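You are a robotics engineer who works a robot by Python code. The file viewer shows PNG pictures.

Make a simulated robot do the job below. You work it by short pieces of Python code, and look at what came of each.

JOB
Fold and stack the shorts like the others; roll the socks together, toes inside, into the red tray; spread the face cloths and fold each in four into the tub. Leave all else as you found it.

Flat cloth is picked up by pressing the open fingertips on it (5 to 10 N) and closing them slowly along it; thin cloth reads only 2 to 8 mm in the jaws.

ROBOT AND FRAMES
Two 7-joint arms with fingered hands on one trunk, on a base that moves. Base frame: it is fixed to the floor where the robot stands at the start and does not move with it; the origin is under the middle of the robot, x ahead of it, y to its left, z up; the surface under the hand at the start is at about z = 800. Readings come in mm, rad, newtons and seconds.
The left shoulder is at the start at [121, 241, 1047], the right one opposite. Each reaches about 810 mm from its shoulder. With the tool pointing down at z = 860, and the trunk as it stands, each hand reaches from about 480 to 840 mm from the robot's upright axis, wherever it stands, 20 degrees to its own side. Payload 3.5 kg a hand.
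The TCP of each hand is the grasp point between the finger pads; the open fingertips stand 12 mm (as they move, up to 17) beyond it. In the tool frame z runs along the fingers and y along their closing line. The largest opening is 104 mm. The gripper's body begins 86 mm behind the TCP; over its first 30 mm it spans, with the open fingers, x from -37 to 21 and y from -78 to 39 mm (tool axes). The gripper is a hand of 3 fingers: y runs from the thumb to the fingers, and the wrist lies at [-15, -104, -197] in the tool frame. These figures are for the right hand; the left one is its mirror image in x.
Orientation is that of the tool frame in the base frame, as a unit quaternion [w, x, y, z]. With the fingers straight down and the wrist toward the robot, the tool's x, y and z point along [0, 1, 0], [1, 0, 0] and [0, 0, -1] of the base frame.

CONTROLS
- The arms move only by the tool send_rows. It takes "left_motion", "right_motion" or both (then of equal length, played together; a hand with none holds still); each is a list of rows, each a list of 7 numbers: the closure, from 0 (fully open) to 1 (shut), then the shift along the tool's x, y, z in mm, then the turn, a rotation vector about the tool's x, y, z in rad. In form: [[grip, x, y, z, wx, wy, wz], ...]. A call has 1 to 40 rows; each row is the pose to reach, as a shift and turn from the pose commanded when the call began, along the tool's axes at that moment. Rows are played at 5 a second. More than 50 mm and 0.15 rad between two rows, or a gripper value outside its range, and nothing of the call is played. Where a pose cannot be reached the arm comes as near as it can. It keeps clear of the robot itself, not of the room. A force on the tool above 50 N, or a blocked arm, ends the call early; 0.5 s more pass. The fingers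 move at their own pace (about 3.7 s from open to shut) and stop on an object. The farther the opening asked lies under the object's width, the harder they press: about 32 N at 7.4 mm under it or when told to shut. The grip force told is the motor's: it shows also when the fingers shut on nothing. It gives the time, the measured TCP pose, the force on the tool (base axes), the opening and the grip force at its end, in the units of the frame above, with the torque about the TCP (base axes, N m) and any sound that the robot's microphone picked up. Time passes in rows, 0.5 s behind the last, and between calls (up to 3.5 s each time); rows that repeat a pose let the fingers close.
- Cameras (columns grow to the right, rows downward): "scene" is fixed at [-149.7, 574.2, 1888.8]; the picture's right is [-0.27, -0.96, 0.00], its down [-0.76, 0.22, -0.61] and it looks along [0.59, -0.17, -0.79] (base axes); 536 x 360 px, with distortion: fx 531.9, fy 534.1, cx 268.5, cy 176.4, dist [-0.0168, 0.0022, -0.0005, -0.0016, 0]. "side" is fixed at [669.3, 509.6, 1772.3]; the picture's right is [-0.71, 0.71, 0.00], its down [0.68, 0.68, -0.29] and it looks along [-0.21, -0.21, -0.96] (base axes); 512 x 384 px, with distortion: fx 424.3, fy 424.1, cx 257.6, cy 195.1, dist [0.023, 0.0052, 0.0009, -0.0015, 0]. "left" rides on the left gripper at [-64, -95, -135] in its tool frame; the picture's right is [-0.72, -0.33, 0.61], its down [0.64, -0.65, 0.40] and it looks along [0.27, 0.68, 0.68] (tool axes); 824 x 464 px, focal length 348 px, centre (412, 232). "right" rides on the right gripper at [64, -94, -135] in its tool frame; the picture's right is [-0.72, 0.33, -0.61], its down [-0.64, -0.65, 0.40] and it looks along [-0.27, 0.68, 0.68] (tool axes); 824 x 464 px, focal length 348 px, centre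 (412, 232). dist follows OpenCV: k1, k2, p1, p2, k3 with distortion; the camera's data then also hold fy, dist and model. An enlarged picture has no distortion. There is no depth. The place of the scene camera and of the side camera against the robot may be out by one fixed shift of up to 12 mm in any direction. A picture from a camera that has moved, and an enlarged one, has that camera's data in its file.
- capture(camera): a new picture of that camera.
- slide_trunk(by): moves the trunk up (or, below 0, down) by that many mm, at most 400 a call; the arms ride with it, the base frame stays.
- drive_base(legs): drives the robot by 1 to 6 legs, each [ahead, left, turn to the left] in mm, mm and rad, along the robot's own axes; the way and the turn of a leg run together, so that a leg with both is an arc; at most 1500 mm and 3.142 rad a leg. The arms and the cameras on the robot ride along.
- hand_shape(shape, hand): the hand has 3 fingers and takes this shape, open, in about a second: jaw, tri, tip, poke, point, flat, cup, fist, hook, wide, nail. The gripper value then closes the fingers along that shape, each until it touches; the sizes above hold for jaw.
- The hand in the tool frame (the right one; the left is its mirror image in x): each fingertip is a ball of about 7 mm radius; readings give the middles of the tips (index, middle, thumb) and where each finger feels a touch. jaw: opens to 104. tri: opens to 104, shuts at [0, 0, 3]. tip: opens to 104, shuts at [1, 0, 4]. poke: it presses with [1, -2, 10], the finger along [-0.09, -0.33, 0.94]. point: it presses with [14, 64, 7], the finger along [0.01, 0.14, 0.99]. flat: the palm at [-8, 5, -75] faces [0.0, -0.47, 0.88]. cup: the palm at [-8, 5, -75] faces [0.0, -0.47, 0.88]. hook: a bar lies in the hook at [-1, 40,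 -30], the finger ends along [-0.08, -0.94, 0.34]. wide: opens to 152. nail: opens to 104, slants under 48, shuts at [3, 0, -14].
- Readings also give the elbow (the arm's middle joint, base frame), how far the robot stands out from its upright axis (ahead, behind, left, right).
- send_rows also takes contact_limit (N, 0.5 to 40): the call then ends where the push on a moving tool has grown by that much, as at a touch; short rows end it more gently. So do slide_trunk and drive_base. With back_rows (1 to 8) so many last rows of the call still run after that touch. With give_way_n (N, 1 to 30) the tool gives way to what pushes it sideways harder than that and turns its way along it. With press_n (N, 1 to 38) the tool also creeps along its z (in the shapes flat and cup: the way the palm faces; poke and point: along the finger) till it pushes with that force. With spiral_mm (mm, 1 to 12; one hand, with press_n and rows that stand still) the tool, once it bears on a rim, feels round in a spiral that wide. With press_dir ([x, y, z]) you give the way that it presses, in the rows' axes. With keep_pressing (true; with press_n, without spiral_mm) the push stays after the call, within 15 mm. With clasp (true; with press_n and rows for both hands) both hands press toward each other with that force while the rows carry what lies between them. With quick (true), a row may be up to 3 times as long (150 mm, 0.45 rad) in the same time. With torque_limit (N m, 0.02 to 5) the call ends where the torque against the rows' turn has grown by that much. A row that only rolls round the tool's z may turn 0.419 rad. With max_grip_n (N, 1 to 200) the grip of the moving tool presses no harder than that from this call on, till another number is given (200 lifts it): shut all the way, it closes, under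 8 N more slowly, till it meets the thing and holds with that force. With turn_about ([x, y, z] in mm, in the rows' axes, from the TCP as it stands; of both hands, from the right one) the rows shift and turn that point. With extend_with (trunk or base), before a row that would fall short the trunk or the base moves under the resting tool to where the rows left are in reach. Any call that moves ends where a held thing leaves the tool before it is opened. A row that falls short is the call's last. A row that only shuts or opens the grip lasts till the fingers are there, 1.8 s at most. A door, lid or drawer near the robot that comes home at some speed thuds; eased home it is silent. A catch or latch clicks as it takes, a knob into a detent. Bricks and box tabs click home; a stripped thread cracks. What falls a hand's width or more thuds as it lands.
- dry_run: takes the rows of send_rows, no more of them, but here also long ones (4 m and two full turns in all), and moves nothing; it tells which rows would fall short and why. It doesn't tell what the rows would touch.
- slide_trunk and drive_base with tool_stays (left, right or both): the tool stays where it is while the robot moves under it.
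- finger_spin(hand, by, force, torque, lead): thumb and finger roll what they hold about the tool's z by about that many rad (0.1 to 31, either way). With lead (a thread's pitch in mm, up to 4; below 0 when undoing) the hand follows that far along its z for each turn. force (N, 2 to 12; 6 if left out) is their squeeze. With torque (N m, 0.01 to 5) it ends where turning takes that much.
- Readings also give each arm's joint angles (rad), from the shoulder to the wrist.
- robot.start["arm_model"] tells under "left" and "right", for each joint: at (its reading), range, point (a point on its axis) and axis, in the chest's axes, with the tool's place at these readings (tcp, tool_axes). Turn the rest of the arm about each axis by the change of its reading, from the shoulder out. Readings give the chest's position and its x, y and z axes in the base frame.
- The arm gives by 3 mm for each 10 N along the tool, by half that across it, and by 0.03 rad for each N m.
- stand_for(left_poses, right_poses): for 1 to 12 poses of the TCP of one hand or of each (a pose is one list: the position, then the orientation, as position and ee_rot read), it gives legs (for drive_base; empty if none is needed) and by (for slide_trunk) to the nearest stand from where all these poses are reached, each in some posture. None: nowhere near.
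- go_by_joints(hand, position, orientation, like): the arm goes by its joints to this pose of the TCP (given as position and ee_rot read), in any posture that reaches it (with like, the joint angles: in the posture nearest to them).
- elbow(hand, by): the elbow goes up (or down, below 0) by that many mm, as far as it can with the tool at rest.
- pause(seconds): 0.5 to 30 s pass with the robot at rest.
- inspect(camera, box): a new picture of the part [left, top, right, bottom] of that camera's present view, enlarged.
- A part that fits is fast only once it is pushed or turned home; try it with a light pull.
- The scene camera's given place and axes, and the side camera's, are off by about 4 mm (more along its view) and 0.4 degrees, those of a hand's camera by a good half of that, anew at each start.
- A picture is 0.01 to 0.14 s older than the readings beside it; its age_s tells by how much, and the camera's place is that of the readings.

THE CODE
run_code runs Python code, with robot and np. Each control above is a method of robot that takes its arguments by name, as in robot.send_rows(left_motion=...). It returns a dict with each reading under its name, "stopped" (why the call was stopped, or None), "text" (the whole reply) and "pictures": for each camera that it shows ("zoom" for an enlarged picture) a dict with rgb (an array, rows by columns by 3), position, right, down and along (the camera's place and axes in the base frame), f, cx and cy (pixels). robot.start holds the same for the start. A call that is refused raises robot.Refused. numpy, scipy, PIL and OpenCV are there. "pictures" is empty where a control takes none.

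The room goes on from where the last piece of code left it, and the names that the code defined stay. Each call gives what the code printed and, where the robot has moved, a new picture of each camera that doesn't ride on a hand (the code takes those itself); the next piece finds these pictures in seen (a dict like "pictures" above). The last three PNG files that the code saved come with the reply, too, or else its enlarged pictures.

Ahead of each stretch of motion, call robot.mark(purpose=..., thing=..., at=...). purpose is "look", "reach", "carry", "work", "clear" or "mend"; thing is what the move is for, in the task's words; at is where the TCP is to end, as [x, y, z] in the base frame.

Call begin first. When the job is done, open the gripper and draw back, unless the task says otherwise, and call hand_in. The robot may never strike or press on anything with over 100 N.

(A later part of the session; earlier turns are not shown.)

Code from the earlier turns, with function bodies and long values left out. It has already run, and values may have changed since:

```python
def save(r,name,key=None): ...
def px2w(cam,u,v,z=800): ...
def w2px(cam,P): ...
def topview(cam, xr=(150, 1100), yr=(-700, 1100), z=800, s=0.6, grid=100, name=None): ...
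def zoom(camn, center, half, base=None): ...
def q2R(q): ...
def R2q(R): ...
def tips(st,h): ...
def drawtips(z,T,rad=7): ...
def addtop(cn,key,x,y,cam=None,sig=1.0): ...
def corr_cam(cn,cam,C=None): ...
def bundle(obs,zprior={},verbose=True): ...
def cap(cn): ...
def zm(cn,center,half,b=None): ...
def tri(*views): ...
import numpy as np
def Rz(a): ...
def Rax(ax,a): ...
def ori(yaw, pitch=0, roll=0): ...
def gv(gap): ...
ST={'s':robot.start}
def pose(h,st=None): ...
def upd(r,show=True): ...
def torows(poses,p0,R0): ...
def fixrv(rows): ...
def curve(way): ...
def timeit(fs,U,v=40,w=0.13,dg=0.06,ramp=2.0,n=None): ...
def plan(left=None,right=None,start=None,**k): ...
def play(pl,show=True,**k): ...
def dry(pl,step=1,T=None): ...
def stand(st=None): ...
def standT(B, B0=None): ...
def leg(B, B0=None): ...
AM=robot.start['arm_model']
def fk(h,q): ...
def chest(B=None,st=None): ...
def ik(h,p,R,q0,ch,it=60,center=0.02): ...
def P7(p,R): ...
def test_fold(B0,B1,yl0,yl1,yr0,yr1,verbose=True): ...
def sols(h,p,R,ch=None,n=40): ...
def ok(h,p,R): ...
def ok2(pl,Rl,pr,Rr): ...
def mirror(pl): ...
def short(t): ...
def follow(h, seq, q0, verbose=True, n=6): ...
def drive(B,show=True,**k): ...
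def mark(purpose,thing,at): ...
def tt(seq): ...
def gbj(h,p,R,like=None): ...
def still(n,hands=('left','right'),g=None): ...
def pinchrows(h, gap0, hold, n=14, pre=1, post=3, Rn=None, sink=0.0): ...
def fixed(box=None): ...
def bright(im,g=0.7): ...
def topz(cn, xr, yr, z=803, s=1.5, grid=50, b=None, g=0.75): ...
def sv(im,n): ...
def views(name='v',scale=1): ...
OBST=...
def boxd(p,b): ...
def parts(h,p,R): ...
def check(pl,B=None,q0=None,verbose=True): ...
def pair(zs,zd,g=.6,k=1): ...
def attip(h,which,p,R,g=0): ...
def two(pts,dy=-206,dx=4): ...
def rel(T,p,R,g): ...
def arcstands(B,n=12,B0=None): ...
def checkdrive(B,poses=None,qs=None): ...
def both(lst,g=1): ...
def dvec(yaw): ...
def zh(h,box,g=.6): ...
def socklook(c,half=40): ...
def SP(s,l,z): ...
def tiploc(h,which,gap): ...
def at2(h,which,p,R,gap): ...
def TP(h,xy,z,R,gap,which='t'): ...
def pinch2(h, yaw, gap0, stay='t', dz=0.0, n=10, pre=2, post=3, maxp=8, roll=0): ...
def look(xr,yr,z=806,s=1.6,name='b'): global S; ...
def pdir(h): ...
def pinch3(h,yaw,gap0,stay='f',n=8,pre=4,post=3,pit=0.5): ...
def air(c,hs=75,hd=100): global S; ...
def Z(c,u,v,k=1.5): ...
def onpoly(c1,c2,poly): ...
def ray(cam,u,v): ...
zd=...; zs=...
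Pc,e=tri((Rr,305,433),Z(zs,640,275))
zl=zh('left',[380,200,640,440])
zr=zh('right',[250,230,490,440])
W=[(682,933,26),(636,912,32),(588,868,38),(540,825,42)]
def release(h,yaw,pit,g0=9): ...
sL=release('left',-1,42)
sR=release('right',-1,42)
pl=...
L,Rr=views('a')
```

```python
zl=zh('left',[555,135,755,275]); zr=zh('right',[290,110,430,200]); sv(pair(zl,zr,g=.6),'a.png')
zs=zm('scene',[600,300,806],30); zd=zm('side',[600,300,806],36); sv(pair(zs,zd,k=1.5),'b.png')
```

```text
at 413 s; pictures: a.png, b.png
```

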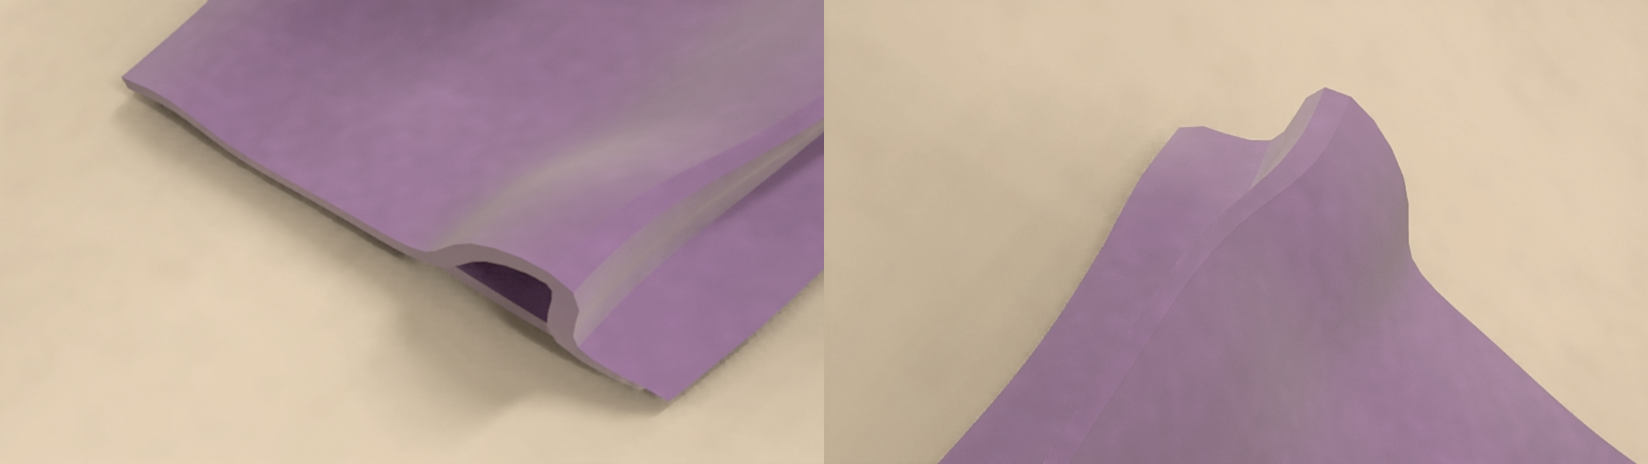

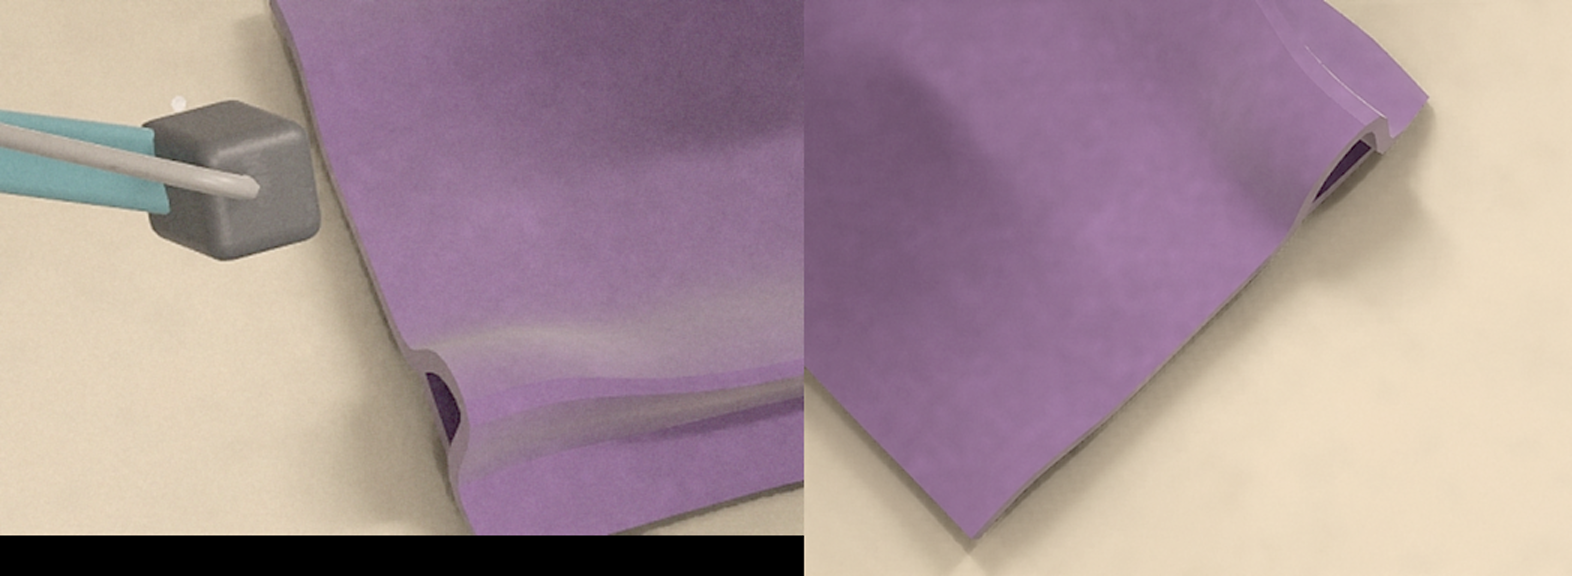

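```python
mark('reach','purple face cloth',[602,155,816])
yw=87.3
r=play(plan(right=[((602,152,848),ori(yw,.5),gv(60)),((602,155,823),ori(yw,.5),gv(54))],v=[18,12]))
r=play({'right':pinch3('right',yw,54,'c',n=12,pre=5,post=3)},press_n=7,max_grip_n=18); print(r['right_fingertips'])
zr=zh('right',[240,170,520,400])
if r['right_finger_gap']>4:
    mark('work','purple face cloth',[602,155,985])
    r=play(plan(right=[((602,155,850),ori(yw,.5),1),((602,152,915),ori(yw,0),1)],v=[12,16])); print(r['right_fingertips'])
    zr2=zh('right',[140,100,560,464]); sv(pair(zr,zr2),'c.png')
    L,Rr,zs,zd=air([600,155,860],60,80)
```

```text
t 414.6 stopped: None base [15.4, 197.2, -0.002]
  left [558.5, 440.3, 929.3] F [0.1, 0.0, -0.3] gap 48.8 gf 0.1 q [1.91, 1.12, -1.39, 2.19, 1.12, -1.34, 1.02]
  right [601.5, 154.2, 822.4] F [1.0, 0.0, 0.1] gap 52.7 gf 0.0 q [1.72, 0.44, -1.46, 1.33, 1.87, -1.09, -0.75]
   > right joints allow a turn about the tool's z of: [3.491, -0.873]
t 421.2 stopped: None base [15.4, 197.2, -0.002]
  left [558.2, 440.4, 929.5] F [0.1, -0.1, -0.7] gap 48.8 gf 0.0 q [1.91, 1.12, -1.39, 2.19, 1.12, -1.34, 1.02]
  right [602.3, 155.3, 815.9] F [2.9, -0.2, 8.3] gap 13.1 gf 18.0 q [1.7, 0.45, -1.45, 1.34, 1.86, -1.07, -0.76]
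   > right joints allow a turn about the tool's z of: [3.491, -0.873]
[[5.8, 12.4, 3.3], [-11.3, 13.4, 3.1], [1.0, -8.3, 1.1]]
t 423.3 stopped: None base [15.4, 197.2, -0.002]
  left [558.4, 440.3, 929.5] F [-0.1, 0.5, -0.3] gap 48.8 gf 0.0 q [1.91, 1.12, -1.39, 2.19, 1.12, -1.34, 1.02]
  right [601.2, 152.3, 910.4] F [0.4, -0.3, -0.6] gap 12.0 gf 18.0 q [1.87, 0.44, -1.4, 1.32, 1.93, -1.24, -0.67]
   > right joints allow a turn about the tool's z of: [3.316, -0.873]
[[5.8, 12.4, 3.3], [-11.5, 12.0, 2.7], [2.0, -8.0, 2.3]]
at 423 s; pictures: scene, side, c.png, a.png, b.png
```

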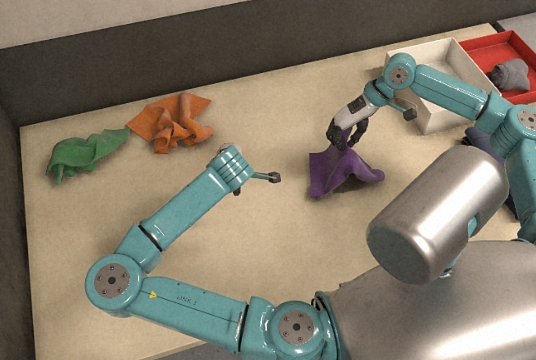

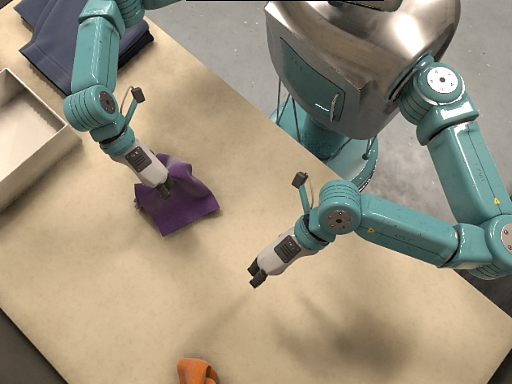

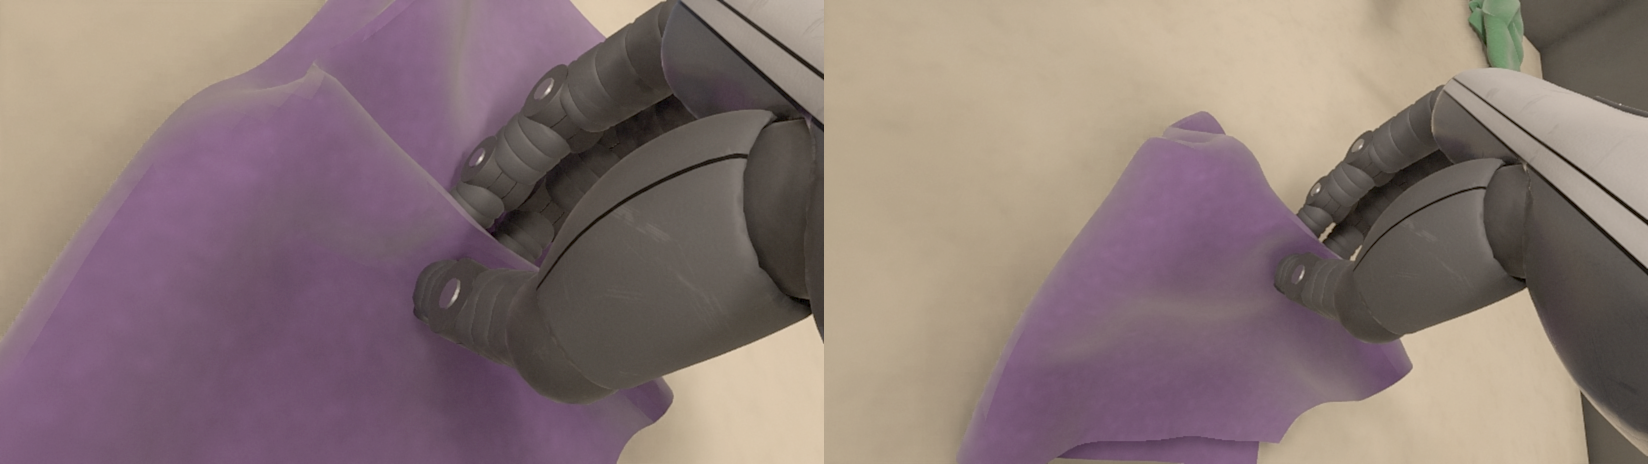

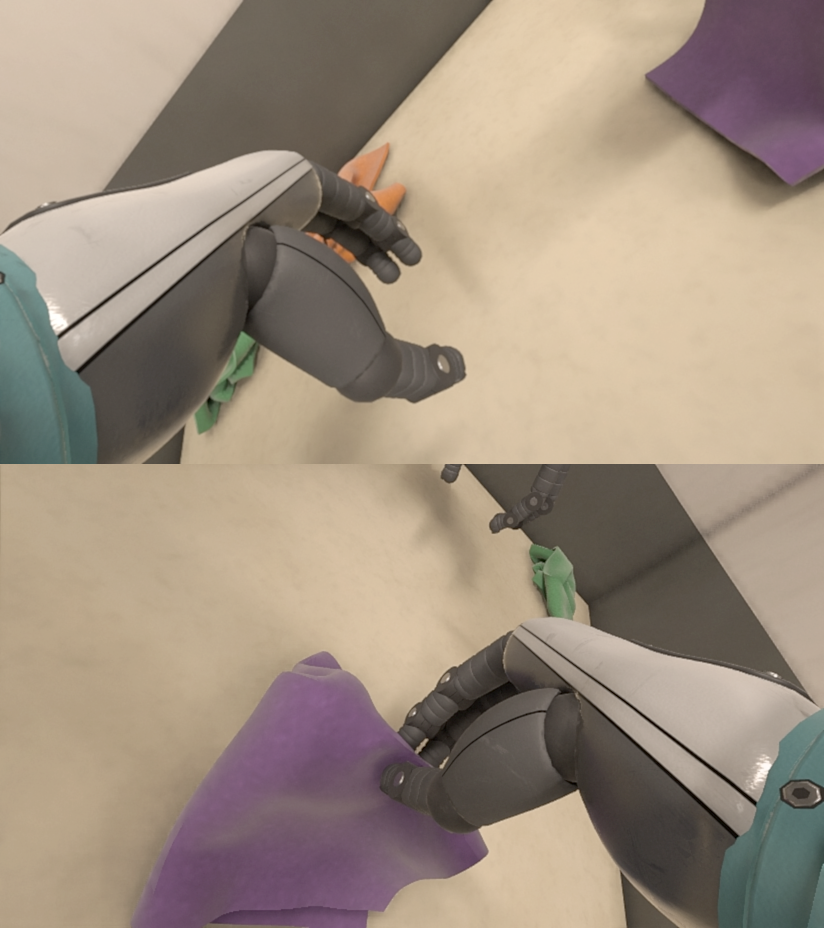

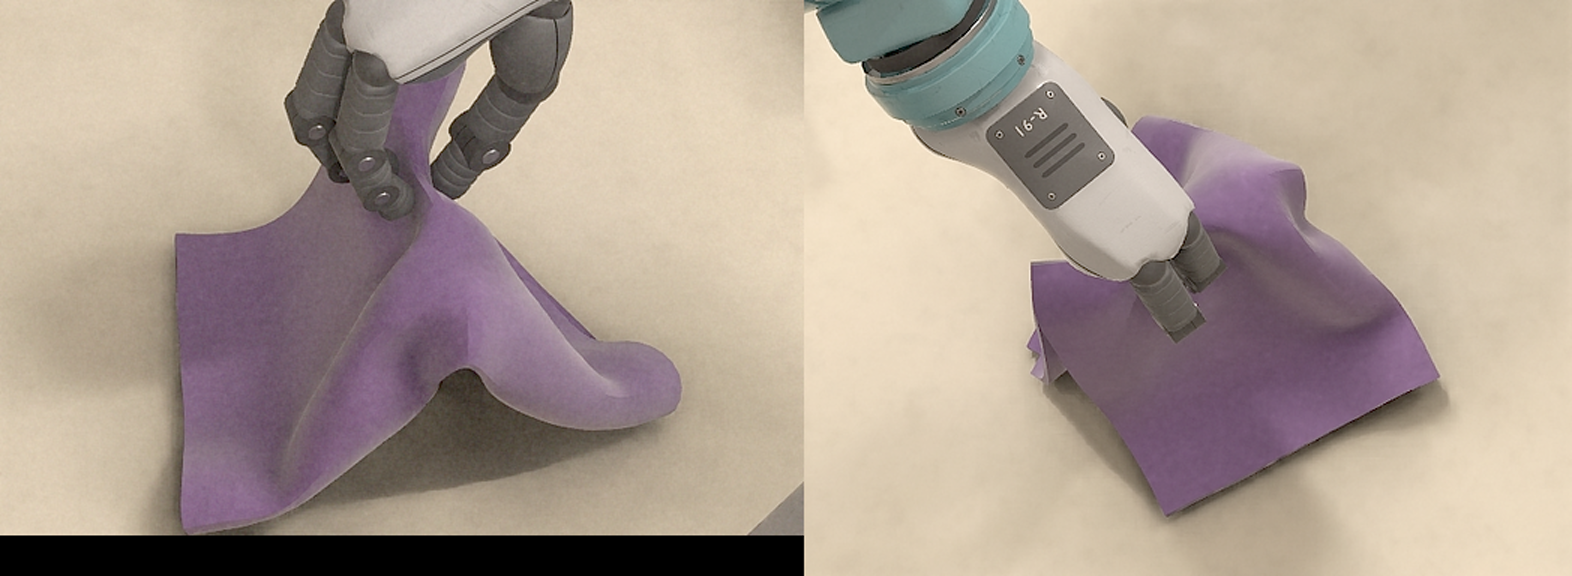

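```python
r=play(plan(right=[((602,150,975),ori(80,0),1),((604,146,1005),ori(66,0),1)],v=16)); print(r['right_fingertips'])
_=robot.capture(camera='left')
L,Rr,zs,zd=air([604,150,920],60,80)
zr=zh('right',[100,150,520,464]); sv(bright(zr['rgb'],.6),'c.png')
```

```text
t 425.6 stopped: None base [15.4, 197.2, -0.002]
  left [558.6, 440.3, 929.2] F [0.1, 0.2, -0.2] gap 48.8 gf 0.0 q [1.91, 1.12, -1.39, 2.19, 1.12, -1.34, 1.02]
  right [604.6, 145.7, 1004.9] F [0.3, -0.3, -1.2] gap 10.6 gf 18.0 q [2.08, 0.48, -1.41, 1.41, 1.85, -1.23, -0.19]
   > right joints allow a turn about the tool's z of: [2.793, -1.047]
[[4.8, 11.0, 3.4], [-11.5, 12.0, 2.7], [-0.3, -9.0, 1.5]]
at 429 s; pictures: scene, side, a.png, b.png, c.png
```

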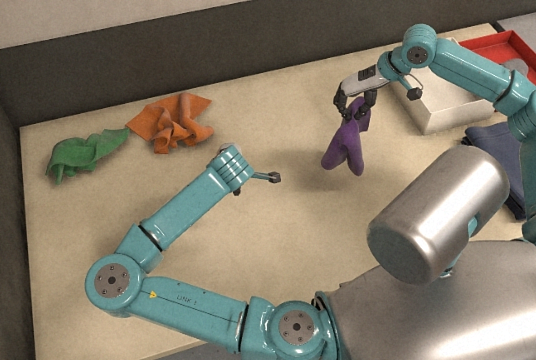

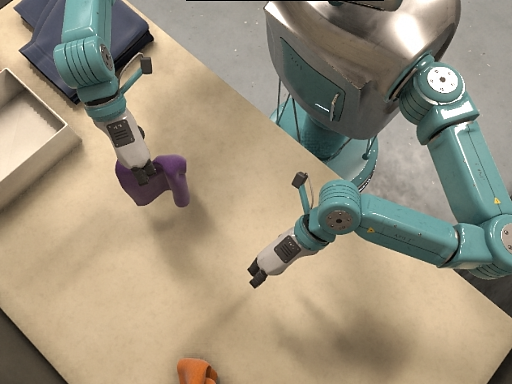

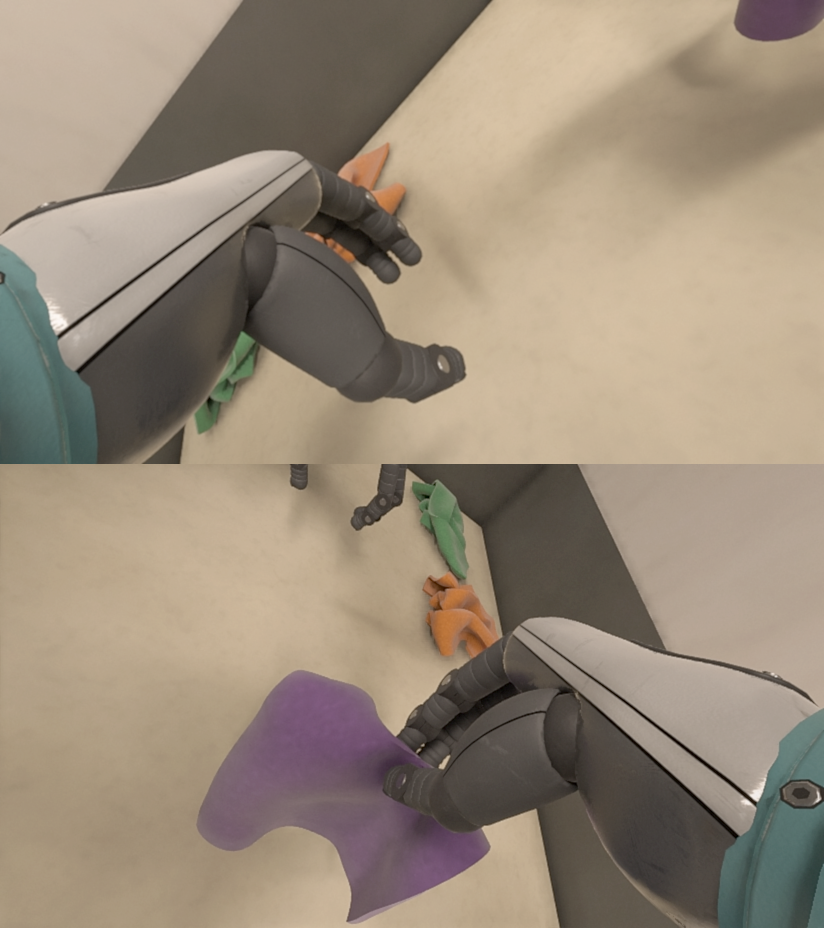

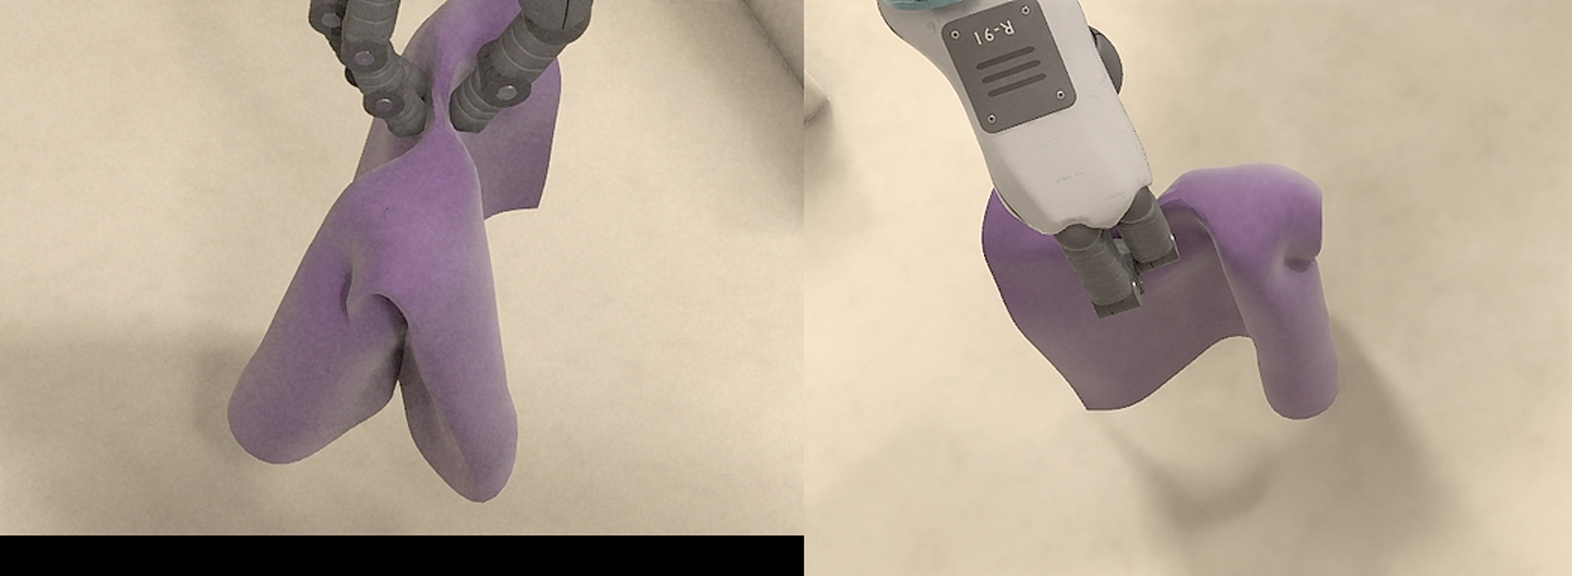

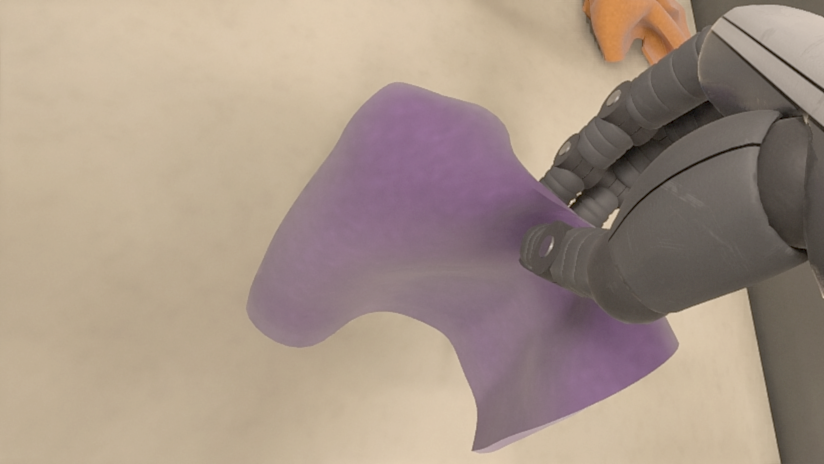

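```python
print('left leg',tri(Z(zs,272,455),Z(zd,1300,412)))
print('right leg',tri(Z(zs,485,490),(Rr,225,378)))
print('right far corner',tri(Z(zs,540,207),(Rr,350,457)))
print('spine far end',px2w(Rr,489,387,990).round())
for z in(860,875,890): print('left far corner',px2w(zd,(1088-804)/1.5,408/1.5,z).round())
```

```text
left leg (array([600.8, 195.2, 830.3]), [2.4, 2.4])
right leg (array([562.7, 123.3, 833.8]), [2.0, 2.0])
right far corner (array([643.9,  75.3, 890.9]), [0.5, 0.5])
spine far end [680. 113. 990.]
left far corner [672. 136. 860.]
left far corner [671. 142. 875.]
left far corner [671. 148. 890.]
at 429 s; pictures: none, as the robot has not moved
```

```python
mark('work','purple face cloth',[612,100,826])
dd=np.array([0.125,-0.992,0]); st=np.array([585,312,0.])
W=[(st+[0,0,992],ori(70,10)),(st+dd*8+[0,0,971],ori(70,16)),(st+dd*72+[0,0,966],ori(70,24)),(st+dd*130+[0,0,938],ori(70,32)),(st+dd*180+[0,0,884],ori(70,38)),(st+dd*214+[0,0,828],ori(70,42))]
pl=plan(right=[(p,R,1) for p,R in W],v=[22,10,13,14,14,12]); check(pl); print(len(pl['right']))
r=play(pl); print(r['right_fingertips'])
L,Rr=views('a'); look((460,760),(20,380),z=807,s=2.1)
```

```text
right clearance (-13, 'elbow', 'stack', 34) joint margin (np.float64(0.56), 2, 10) ikerr 0 q_end [ 1.1   0.78 -0.93  1.56  2.25 -0.66 -1.24]
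35
t 435.8 stopped: None base [15.4, 197.2, -0.002]
  left [559.0, 440.3, 929.0] F [0.6, 0.7, -0.1] gap 48.8 gf 0.1 q [1.91, 1.12, -1.39, 2.19, 1.12, -1.34, 1.02]
  right [611.8, 100.5, 828.0] F [0.4, -0.1, -1.0] gap 10.1 gf 18.1 q [1.1, 0.78, -0.93, 1.56, 2.26, -0.66, -1.24]
   > right joints allow a turn about the tool's z of: [0.349, -2.269]
[[4.5, 11.7, 2.2], [-11.9, 13.0, 3.3], [0.9, -7.1, 1.3]]
at 436 s; pictures: scene, side, a.png, b.png
```

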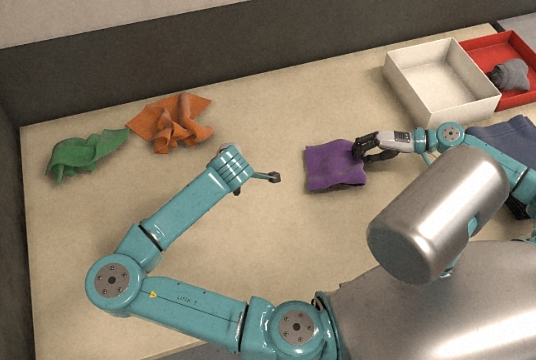

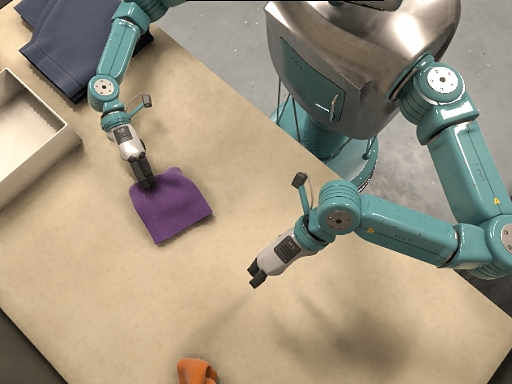

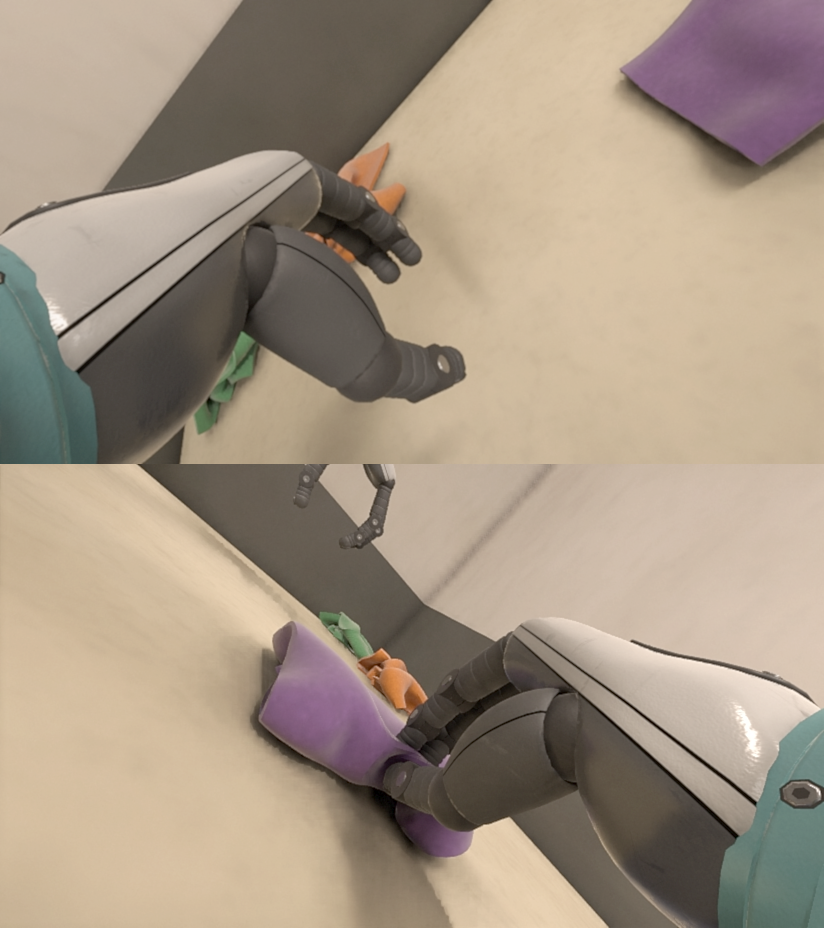

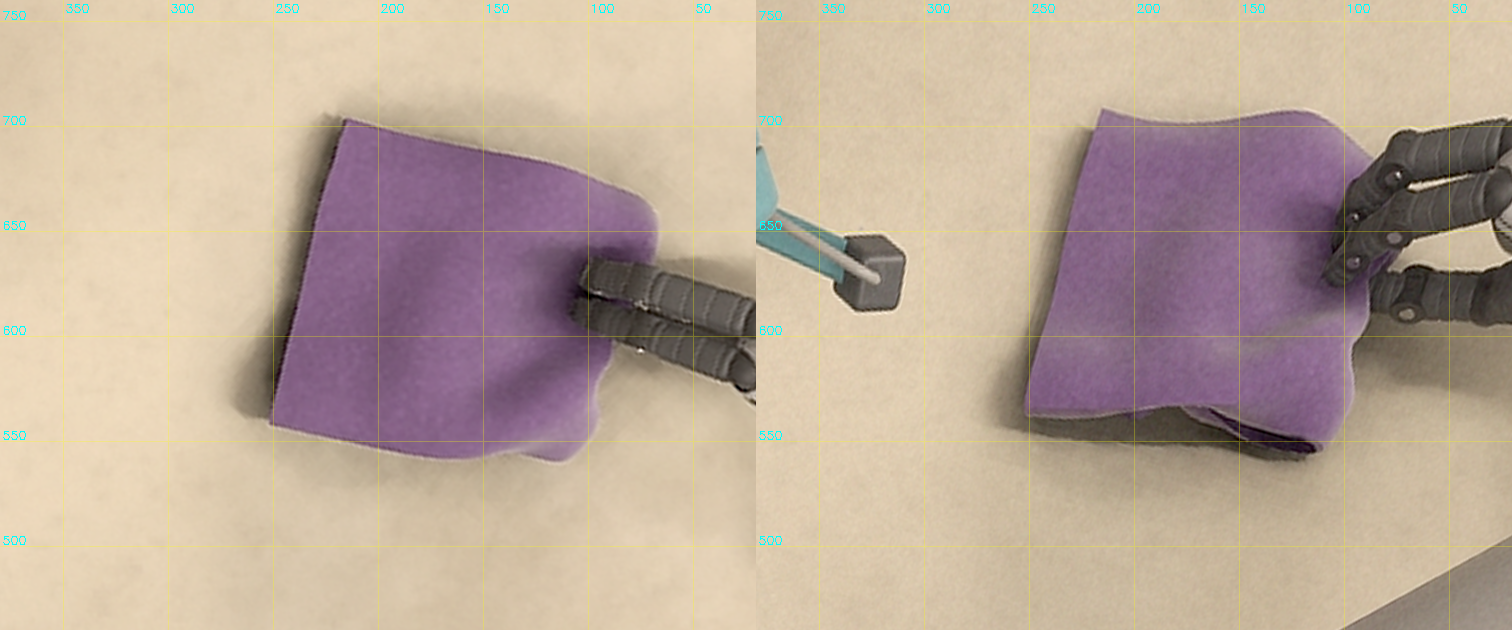

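```python
print(r['right_elbow'])
zs=zm('scene',[450,-300,860],60); zd=zm('side',[450,-300,860],80); sv(pair(zs,zd,k=1.5),'a.png')
zs=zm('scene',[620,170,812],34); zd=zm('side',[620,170,812],44); sv(pair(zs,zd,k=1.5,g=.5),'b.png')
zl=zh('left',[604,20,824,190]); zr=zh('right',[230,130,490,400]); sv(pair(zl,zr,g=.5),'c.png')
```

```text
[311.0, -239.0, 906.0]
at 436 s; pictures: a.png, b.png, c.png
```

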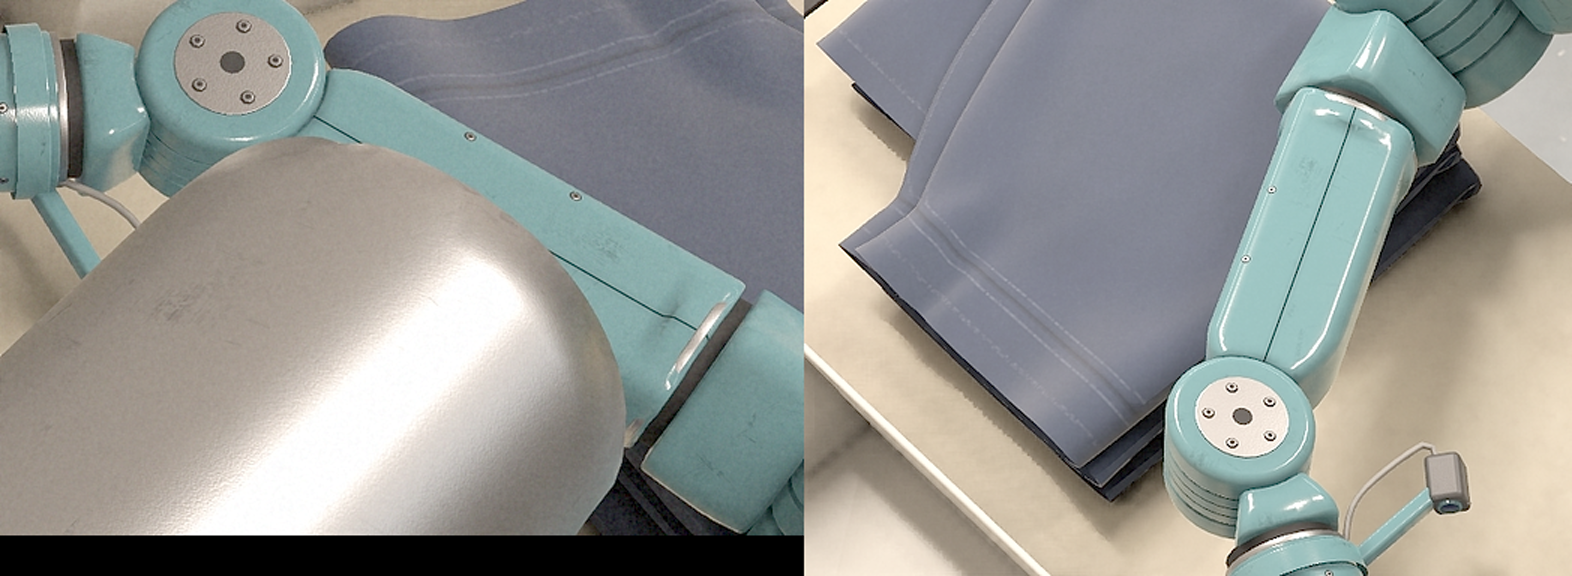

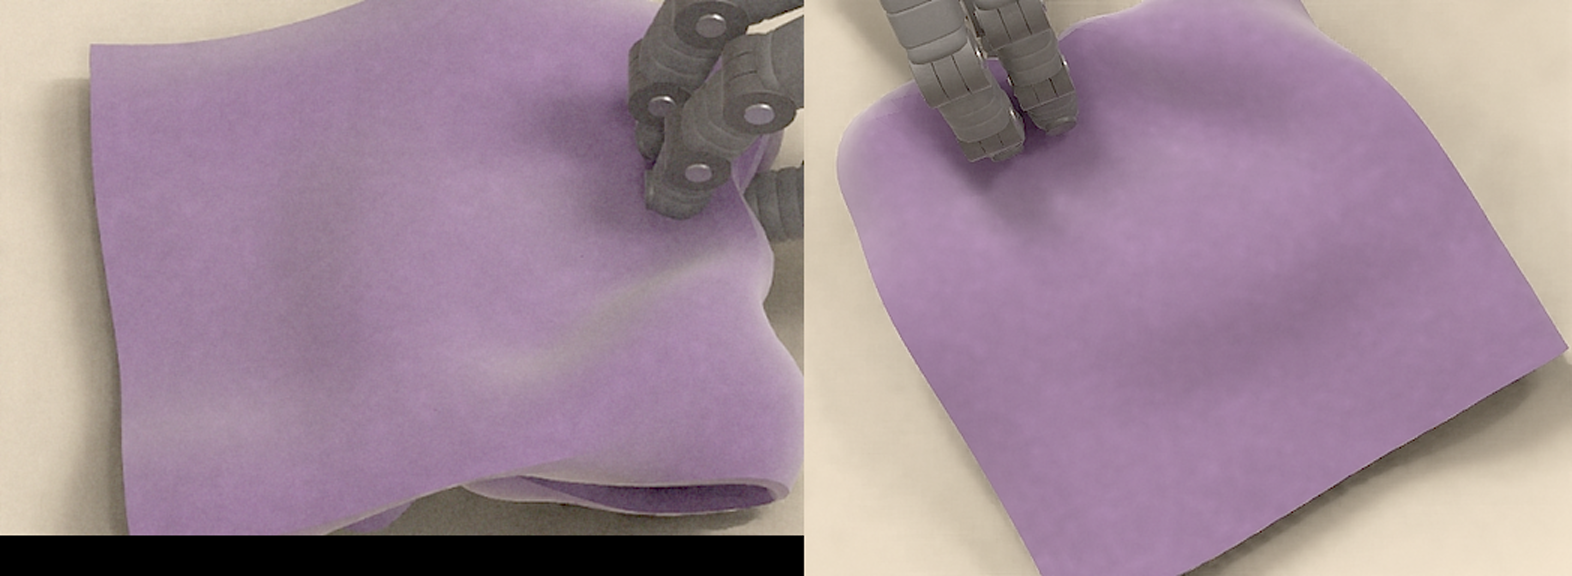

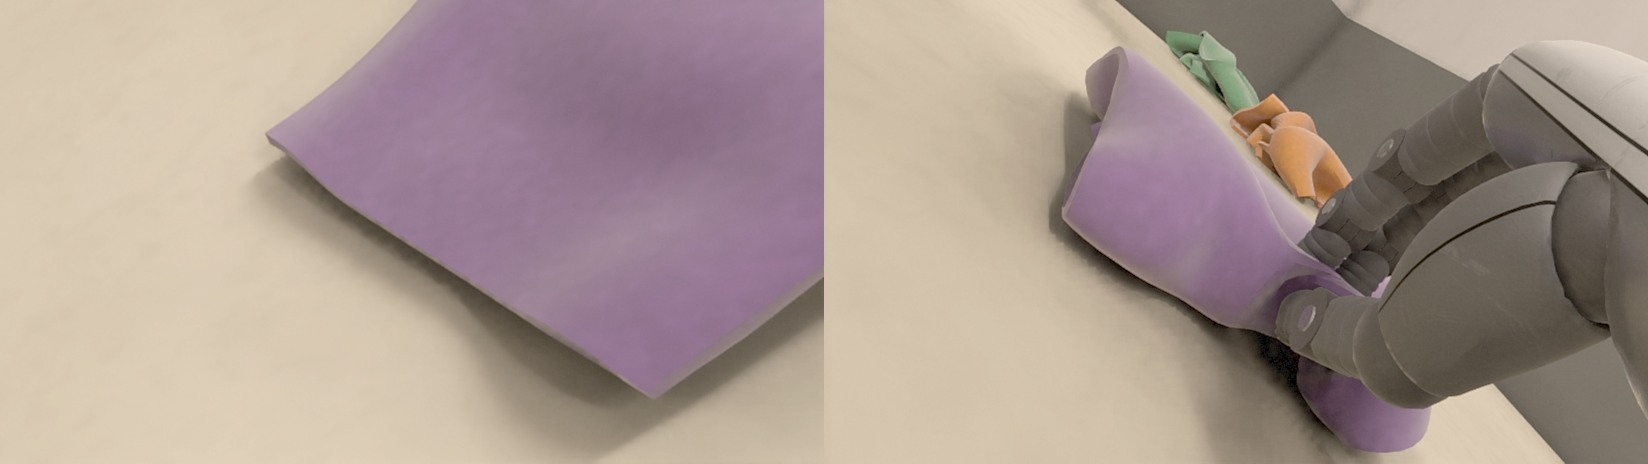

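```python
def clr(pl,B=None,q0=None):
    ch=chest(B); out={}
    for h,ps in pl.items():
        q=np.array(q0[h] if q0 else ST['s'][h+'_joint angles']); rg=np.array(AM[h]['range']); W=[];M=[];E=[]
        for p,R,g in ps:
            q,e,er,pts=ik(h,p,R,q,ch,it=14,center=0.0)
            P=parts(h,p,R); P['elbow']=(pts[3],62); P['fore']=((pts[3]+pts[5])/2,48); P['fore2']=((pts[3]+3*pts[5])/4,48)
            W.append(min(round(boxd(c,b)-r_) for c,r_ in P.values() for b in OBST.values())); M.append(np.minimum(q-rg[:,0],rg[:,1]-q).min()); E.append(e)
        out[h]=(W,min(M),max(E))
    return out
def safe(pl,cmin=15,mmin=0.035,**k):
    c=clr(pl); ok_=all(min(v[0])>=cmin and v[1]>=mmin and v[2]<3 for v in c.values())
    if not ok_:
        check(pl); raise RuntimeError('path not clear: nothing moved')
    return play(pl,**k)
p,R=pose('right'); t=p+R@tiploc('right','t',9); d=dvec(70)
sR=[at2('right','t',t-d*b+[0,0,z],ori(70,pt),g) for g,b,z,pt in[(16,0,0,40),(24,0,0,36),(32,3,0,30),(38,10,1,23),(42,18,5,16),(46,22,16,9),(50,22,34,3)]]
pr=plan(right=[((612,100,900),ori(74,0),gv(60))],start={'right':sR[-1]},v=12)['right']
sR+=pr
sL=plan(left=[((625,365,880),ori(-40,28),gv(46)),((672,305,838),ori(-60,42),gv(40))],v=18)['left']
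n=max(len(sL),len(sR)); sL+=[sL[-1]]*(n-len(sL)); sR+=[sR[-1]]*(n-len(sR))
pl={'left':sL,'right':sR}; print(clr(pl)); check(pl)
```

```text
{'left': ([168, 167, 166, 158, 148, 138, 127, 116, 106, 95, 80, 64, 52, 47], np.float64(0.3261730898175257), np.float64(3.201641849441169e-07)), 'right': ([-8, 3, 23, 44, 64, 83, 103, 104, 109, 115, 121, 125, 127, 127], np.float64(0.6486365650707939), np.float64(4.078199631817407e-13))}
left clearance (47, 'cam', 'table', 13) joint margin (np.float64(0.33), 4, 0) ikerr 0 q_end [ 1.22  0.75 -1.04  1.45  2.26 -0.51 -1.19]
right clearance (-8, 'elbow', 'stack', 0) joint margin (np.float64(0.65), 5, 0) ikerr 0 q_end [ 1.84  0.6  -1.41  1.46  1.83 -1.15 -0.48]
at 436 s; pictures: none, as the robot has not moved
```

```python
mark('clear','purple face cloth',[612,100,900])
r=safe(pl,cmin=-10)
L=cap('left'); uv=w2px(L,[625,225,810])[0]; print(uv)
zl=zh('left',[int(max(uv[0]-150,0)),int(max(uv[1]-130,0)),int(min(uv[0]+150,824)),int(min(uv[1]+130,464))])
Rr=cap('right')
sv(np.vstack([bright(zl['rgb'],.5),bright(Rr['rgb'],.6)]),'a.png')
look((480,760),(20,320),z=807,s=2.5)
```

```text
t 439.0 stopped: None base [15.4, 197.2, -0.002]
  left [671.9, 306.4, 836.9] F [0.2, 1.3, -1.1] gap 40.0 gf 0.0 q [1.22, 0.75, -1.03, 1.45, 2.25, -0.51, -1.17]
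  right [611.8, 99.1, 900.2] F [0.4, 0.0, -0.6] gap 58.9 gf 0.1 q [1.83, 0.61, -1.38, 1.46, 1.81, -1.16, -0.47]
   > left joints allow a turn about the tool's z of: [2.269, -0.349]
   > right joints allow a turn about the tool's z of: [3.316, -1.222]
[568.93298624 219.0433239 ]
at 439 s; pictures: scene, side, a.png, b.png
```

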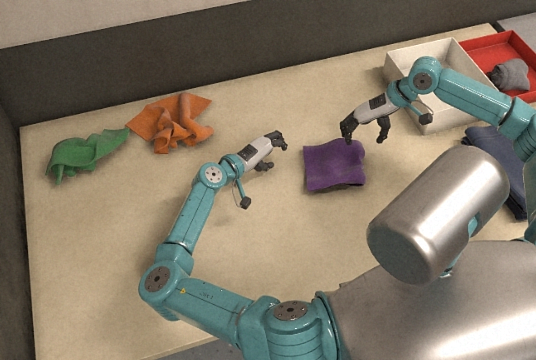

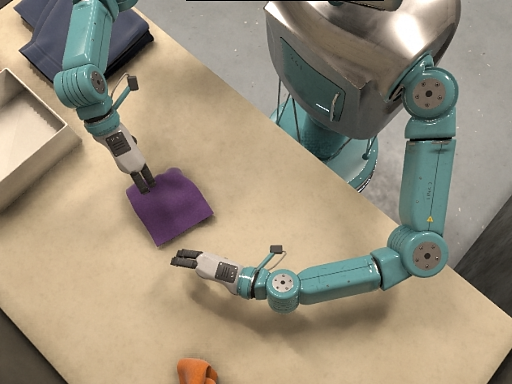

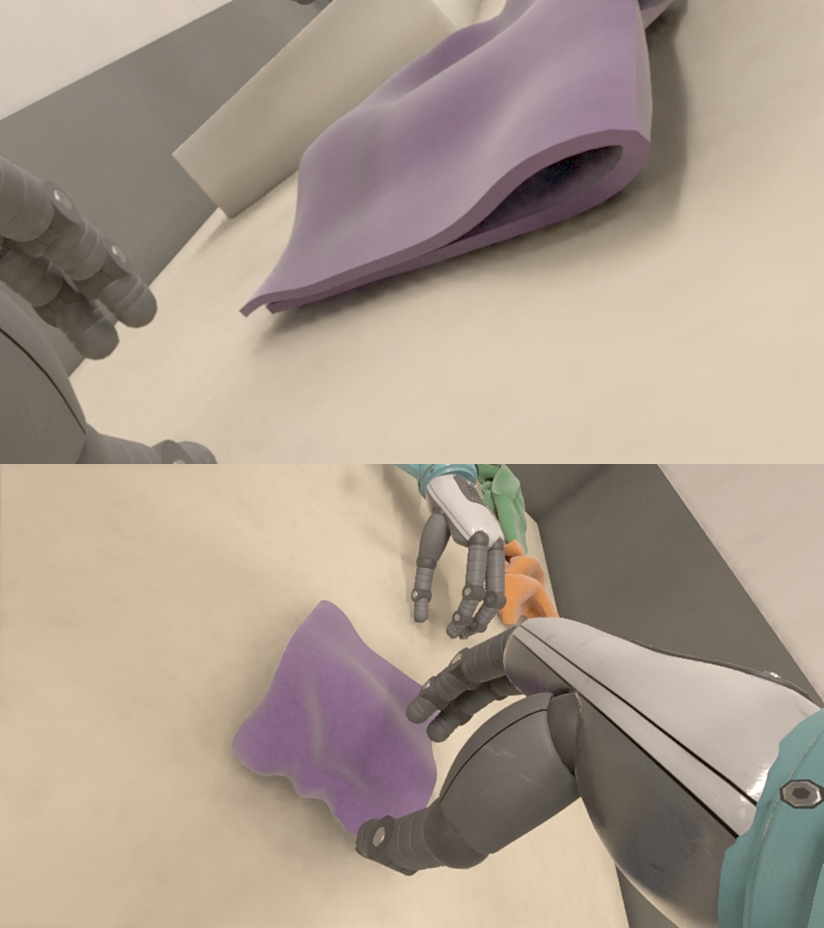

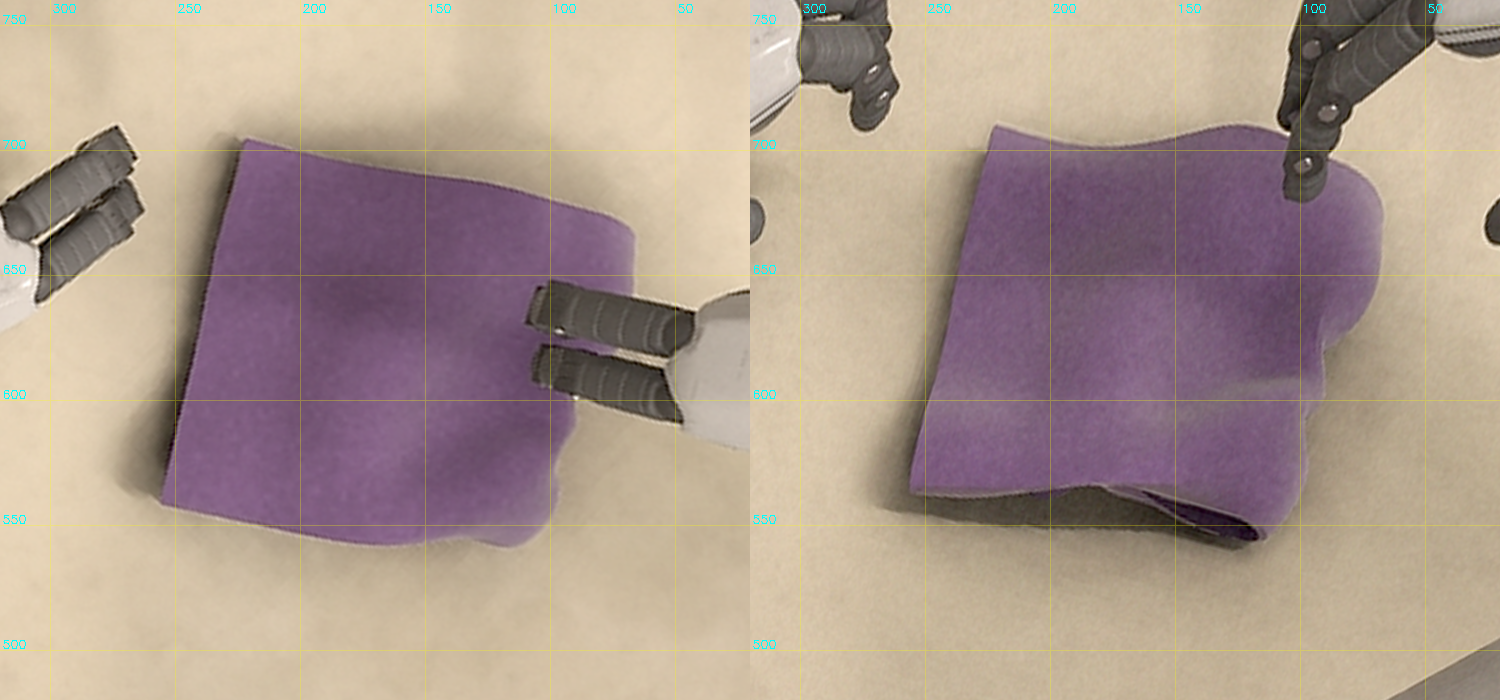

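```python
mark('mend','purple face cloth',[628,224,816])
yw=77; E=np.array([632,238,0.]); tp=E-dvec(yw)*38
pl=plan(left=[((625,380,865),ori(-55,35),gv(40)),((600,410,870),ori(-52,32),gv(40))],
        right=[((622,185,880),ori(yw,-3),gv(40)),TP('right',tp,842,ori(yw,-5),36),TP('right',tp,820,ori(yw,-6),36)],v=[22,18,9])
r=safe(pl); print(tips(r,'right').round(1))
L=cap('left'); uv=w2px(L,[628,225,815])[0]
zl=zh('left',[int(uv[0]-110),int(uv[1]-70),int(uv[0]+110),int(uv[1]+70)]); zr=zh('right',[240,170,520,400]); sv(pair(zl,zr,g=.55),'a.png')
```

```text
t 442.3 stopped: None base [15.4, 197.2, -0.002]
  left [600.4, 409.7, 870.3] F [0.4, 0.5, -1.5] gap 40.0 gf 0.2 q [1.36, 1.22, -1.2, 1.86, 2.07, -0.44, -0.75]
  right [628.8, 225.6, 820.0] F [0.7, 0.0, 2.3] gap 37.3 gf 0.0 q [1.75, 0.15, -1.48, 1.07, 1.7, -1.1, -0.5]
   > left joints allow a turn about the tool's z of: [2.793, 0.0]
   > right joints allow a turn about the tool's z of: [2.269, -0.349]
[[628.8 251.9 813.5]
 [644.6 248.9 812.7]
 [622.4 199.2 819.7]]
at 442 s; pictures: scene, side, a.png
```

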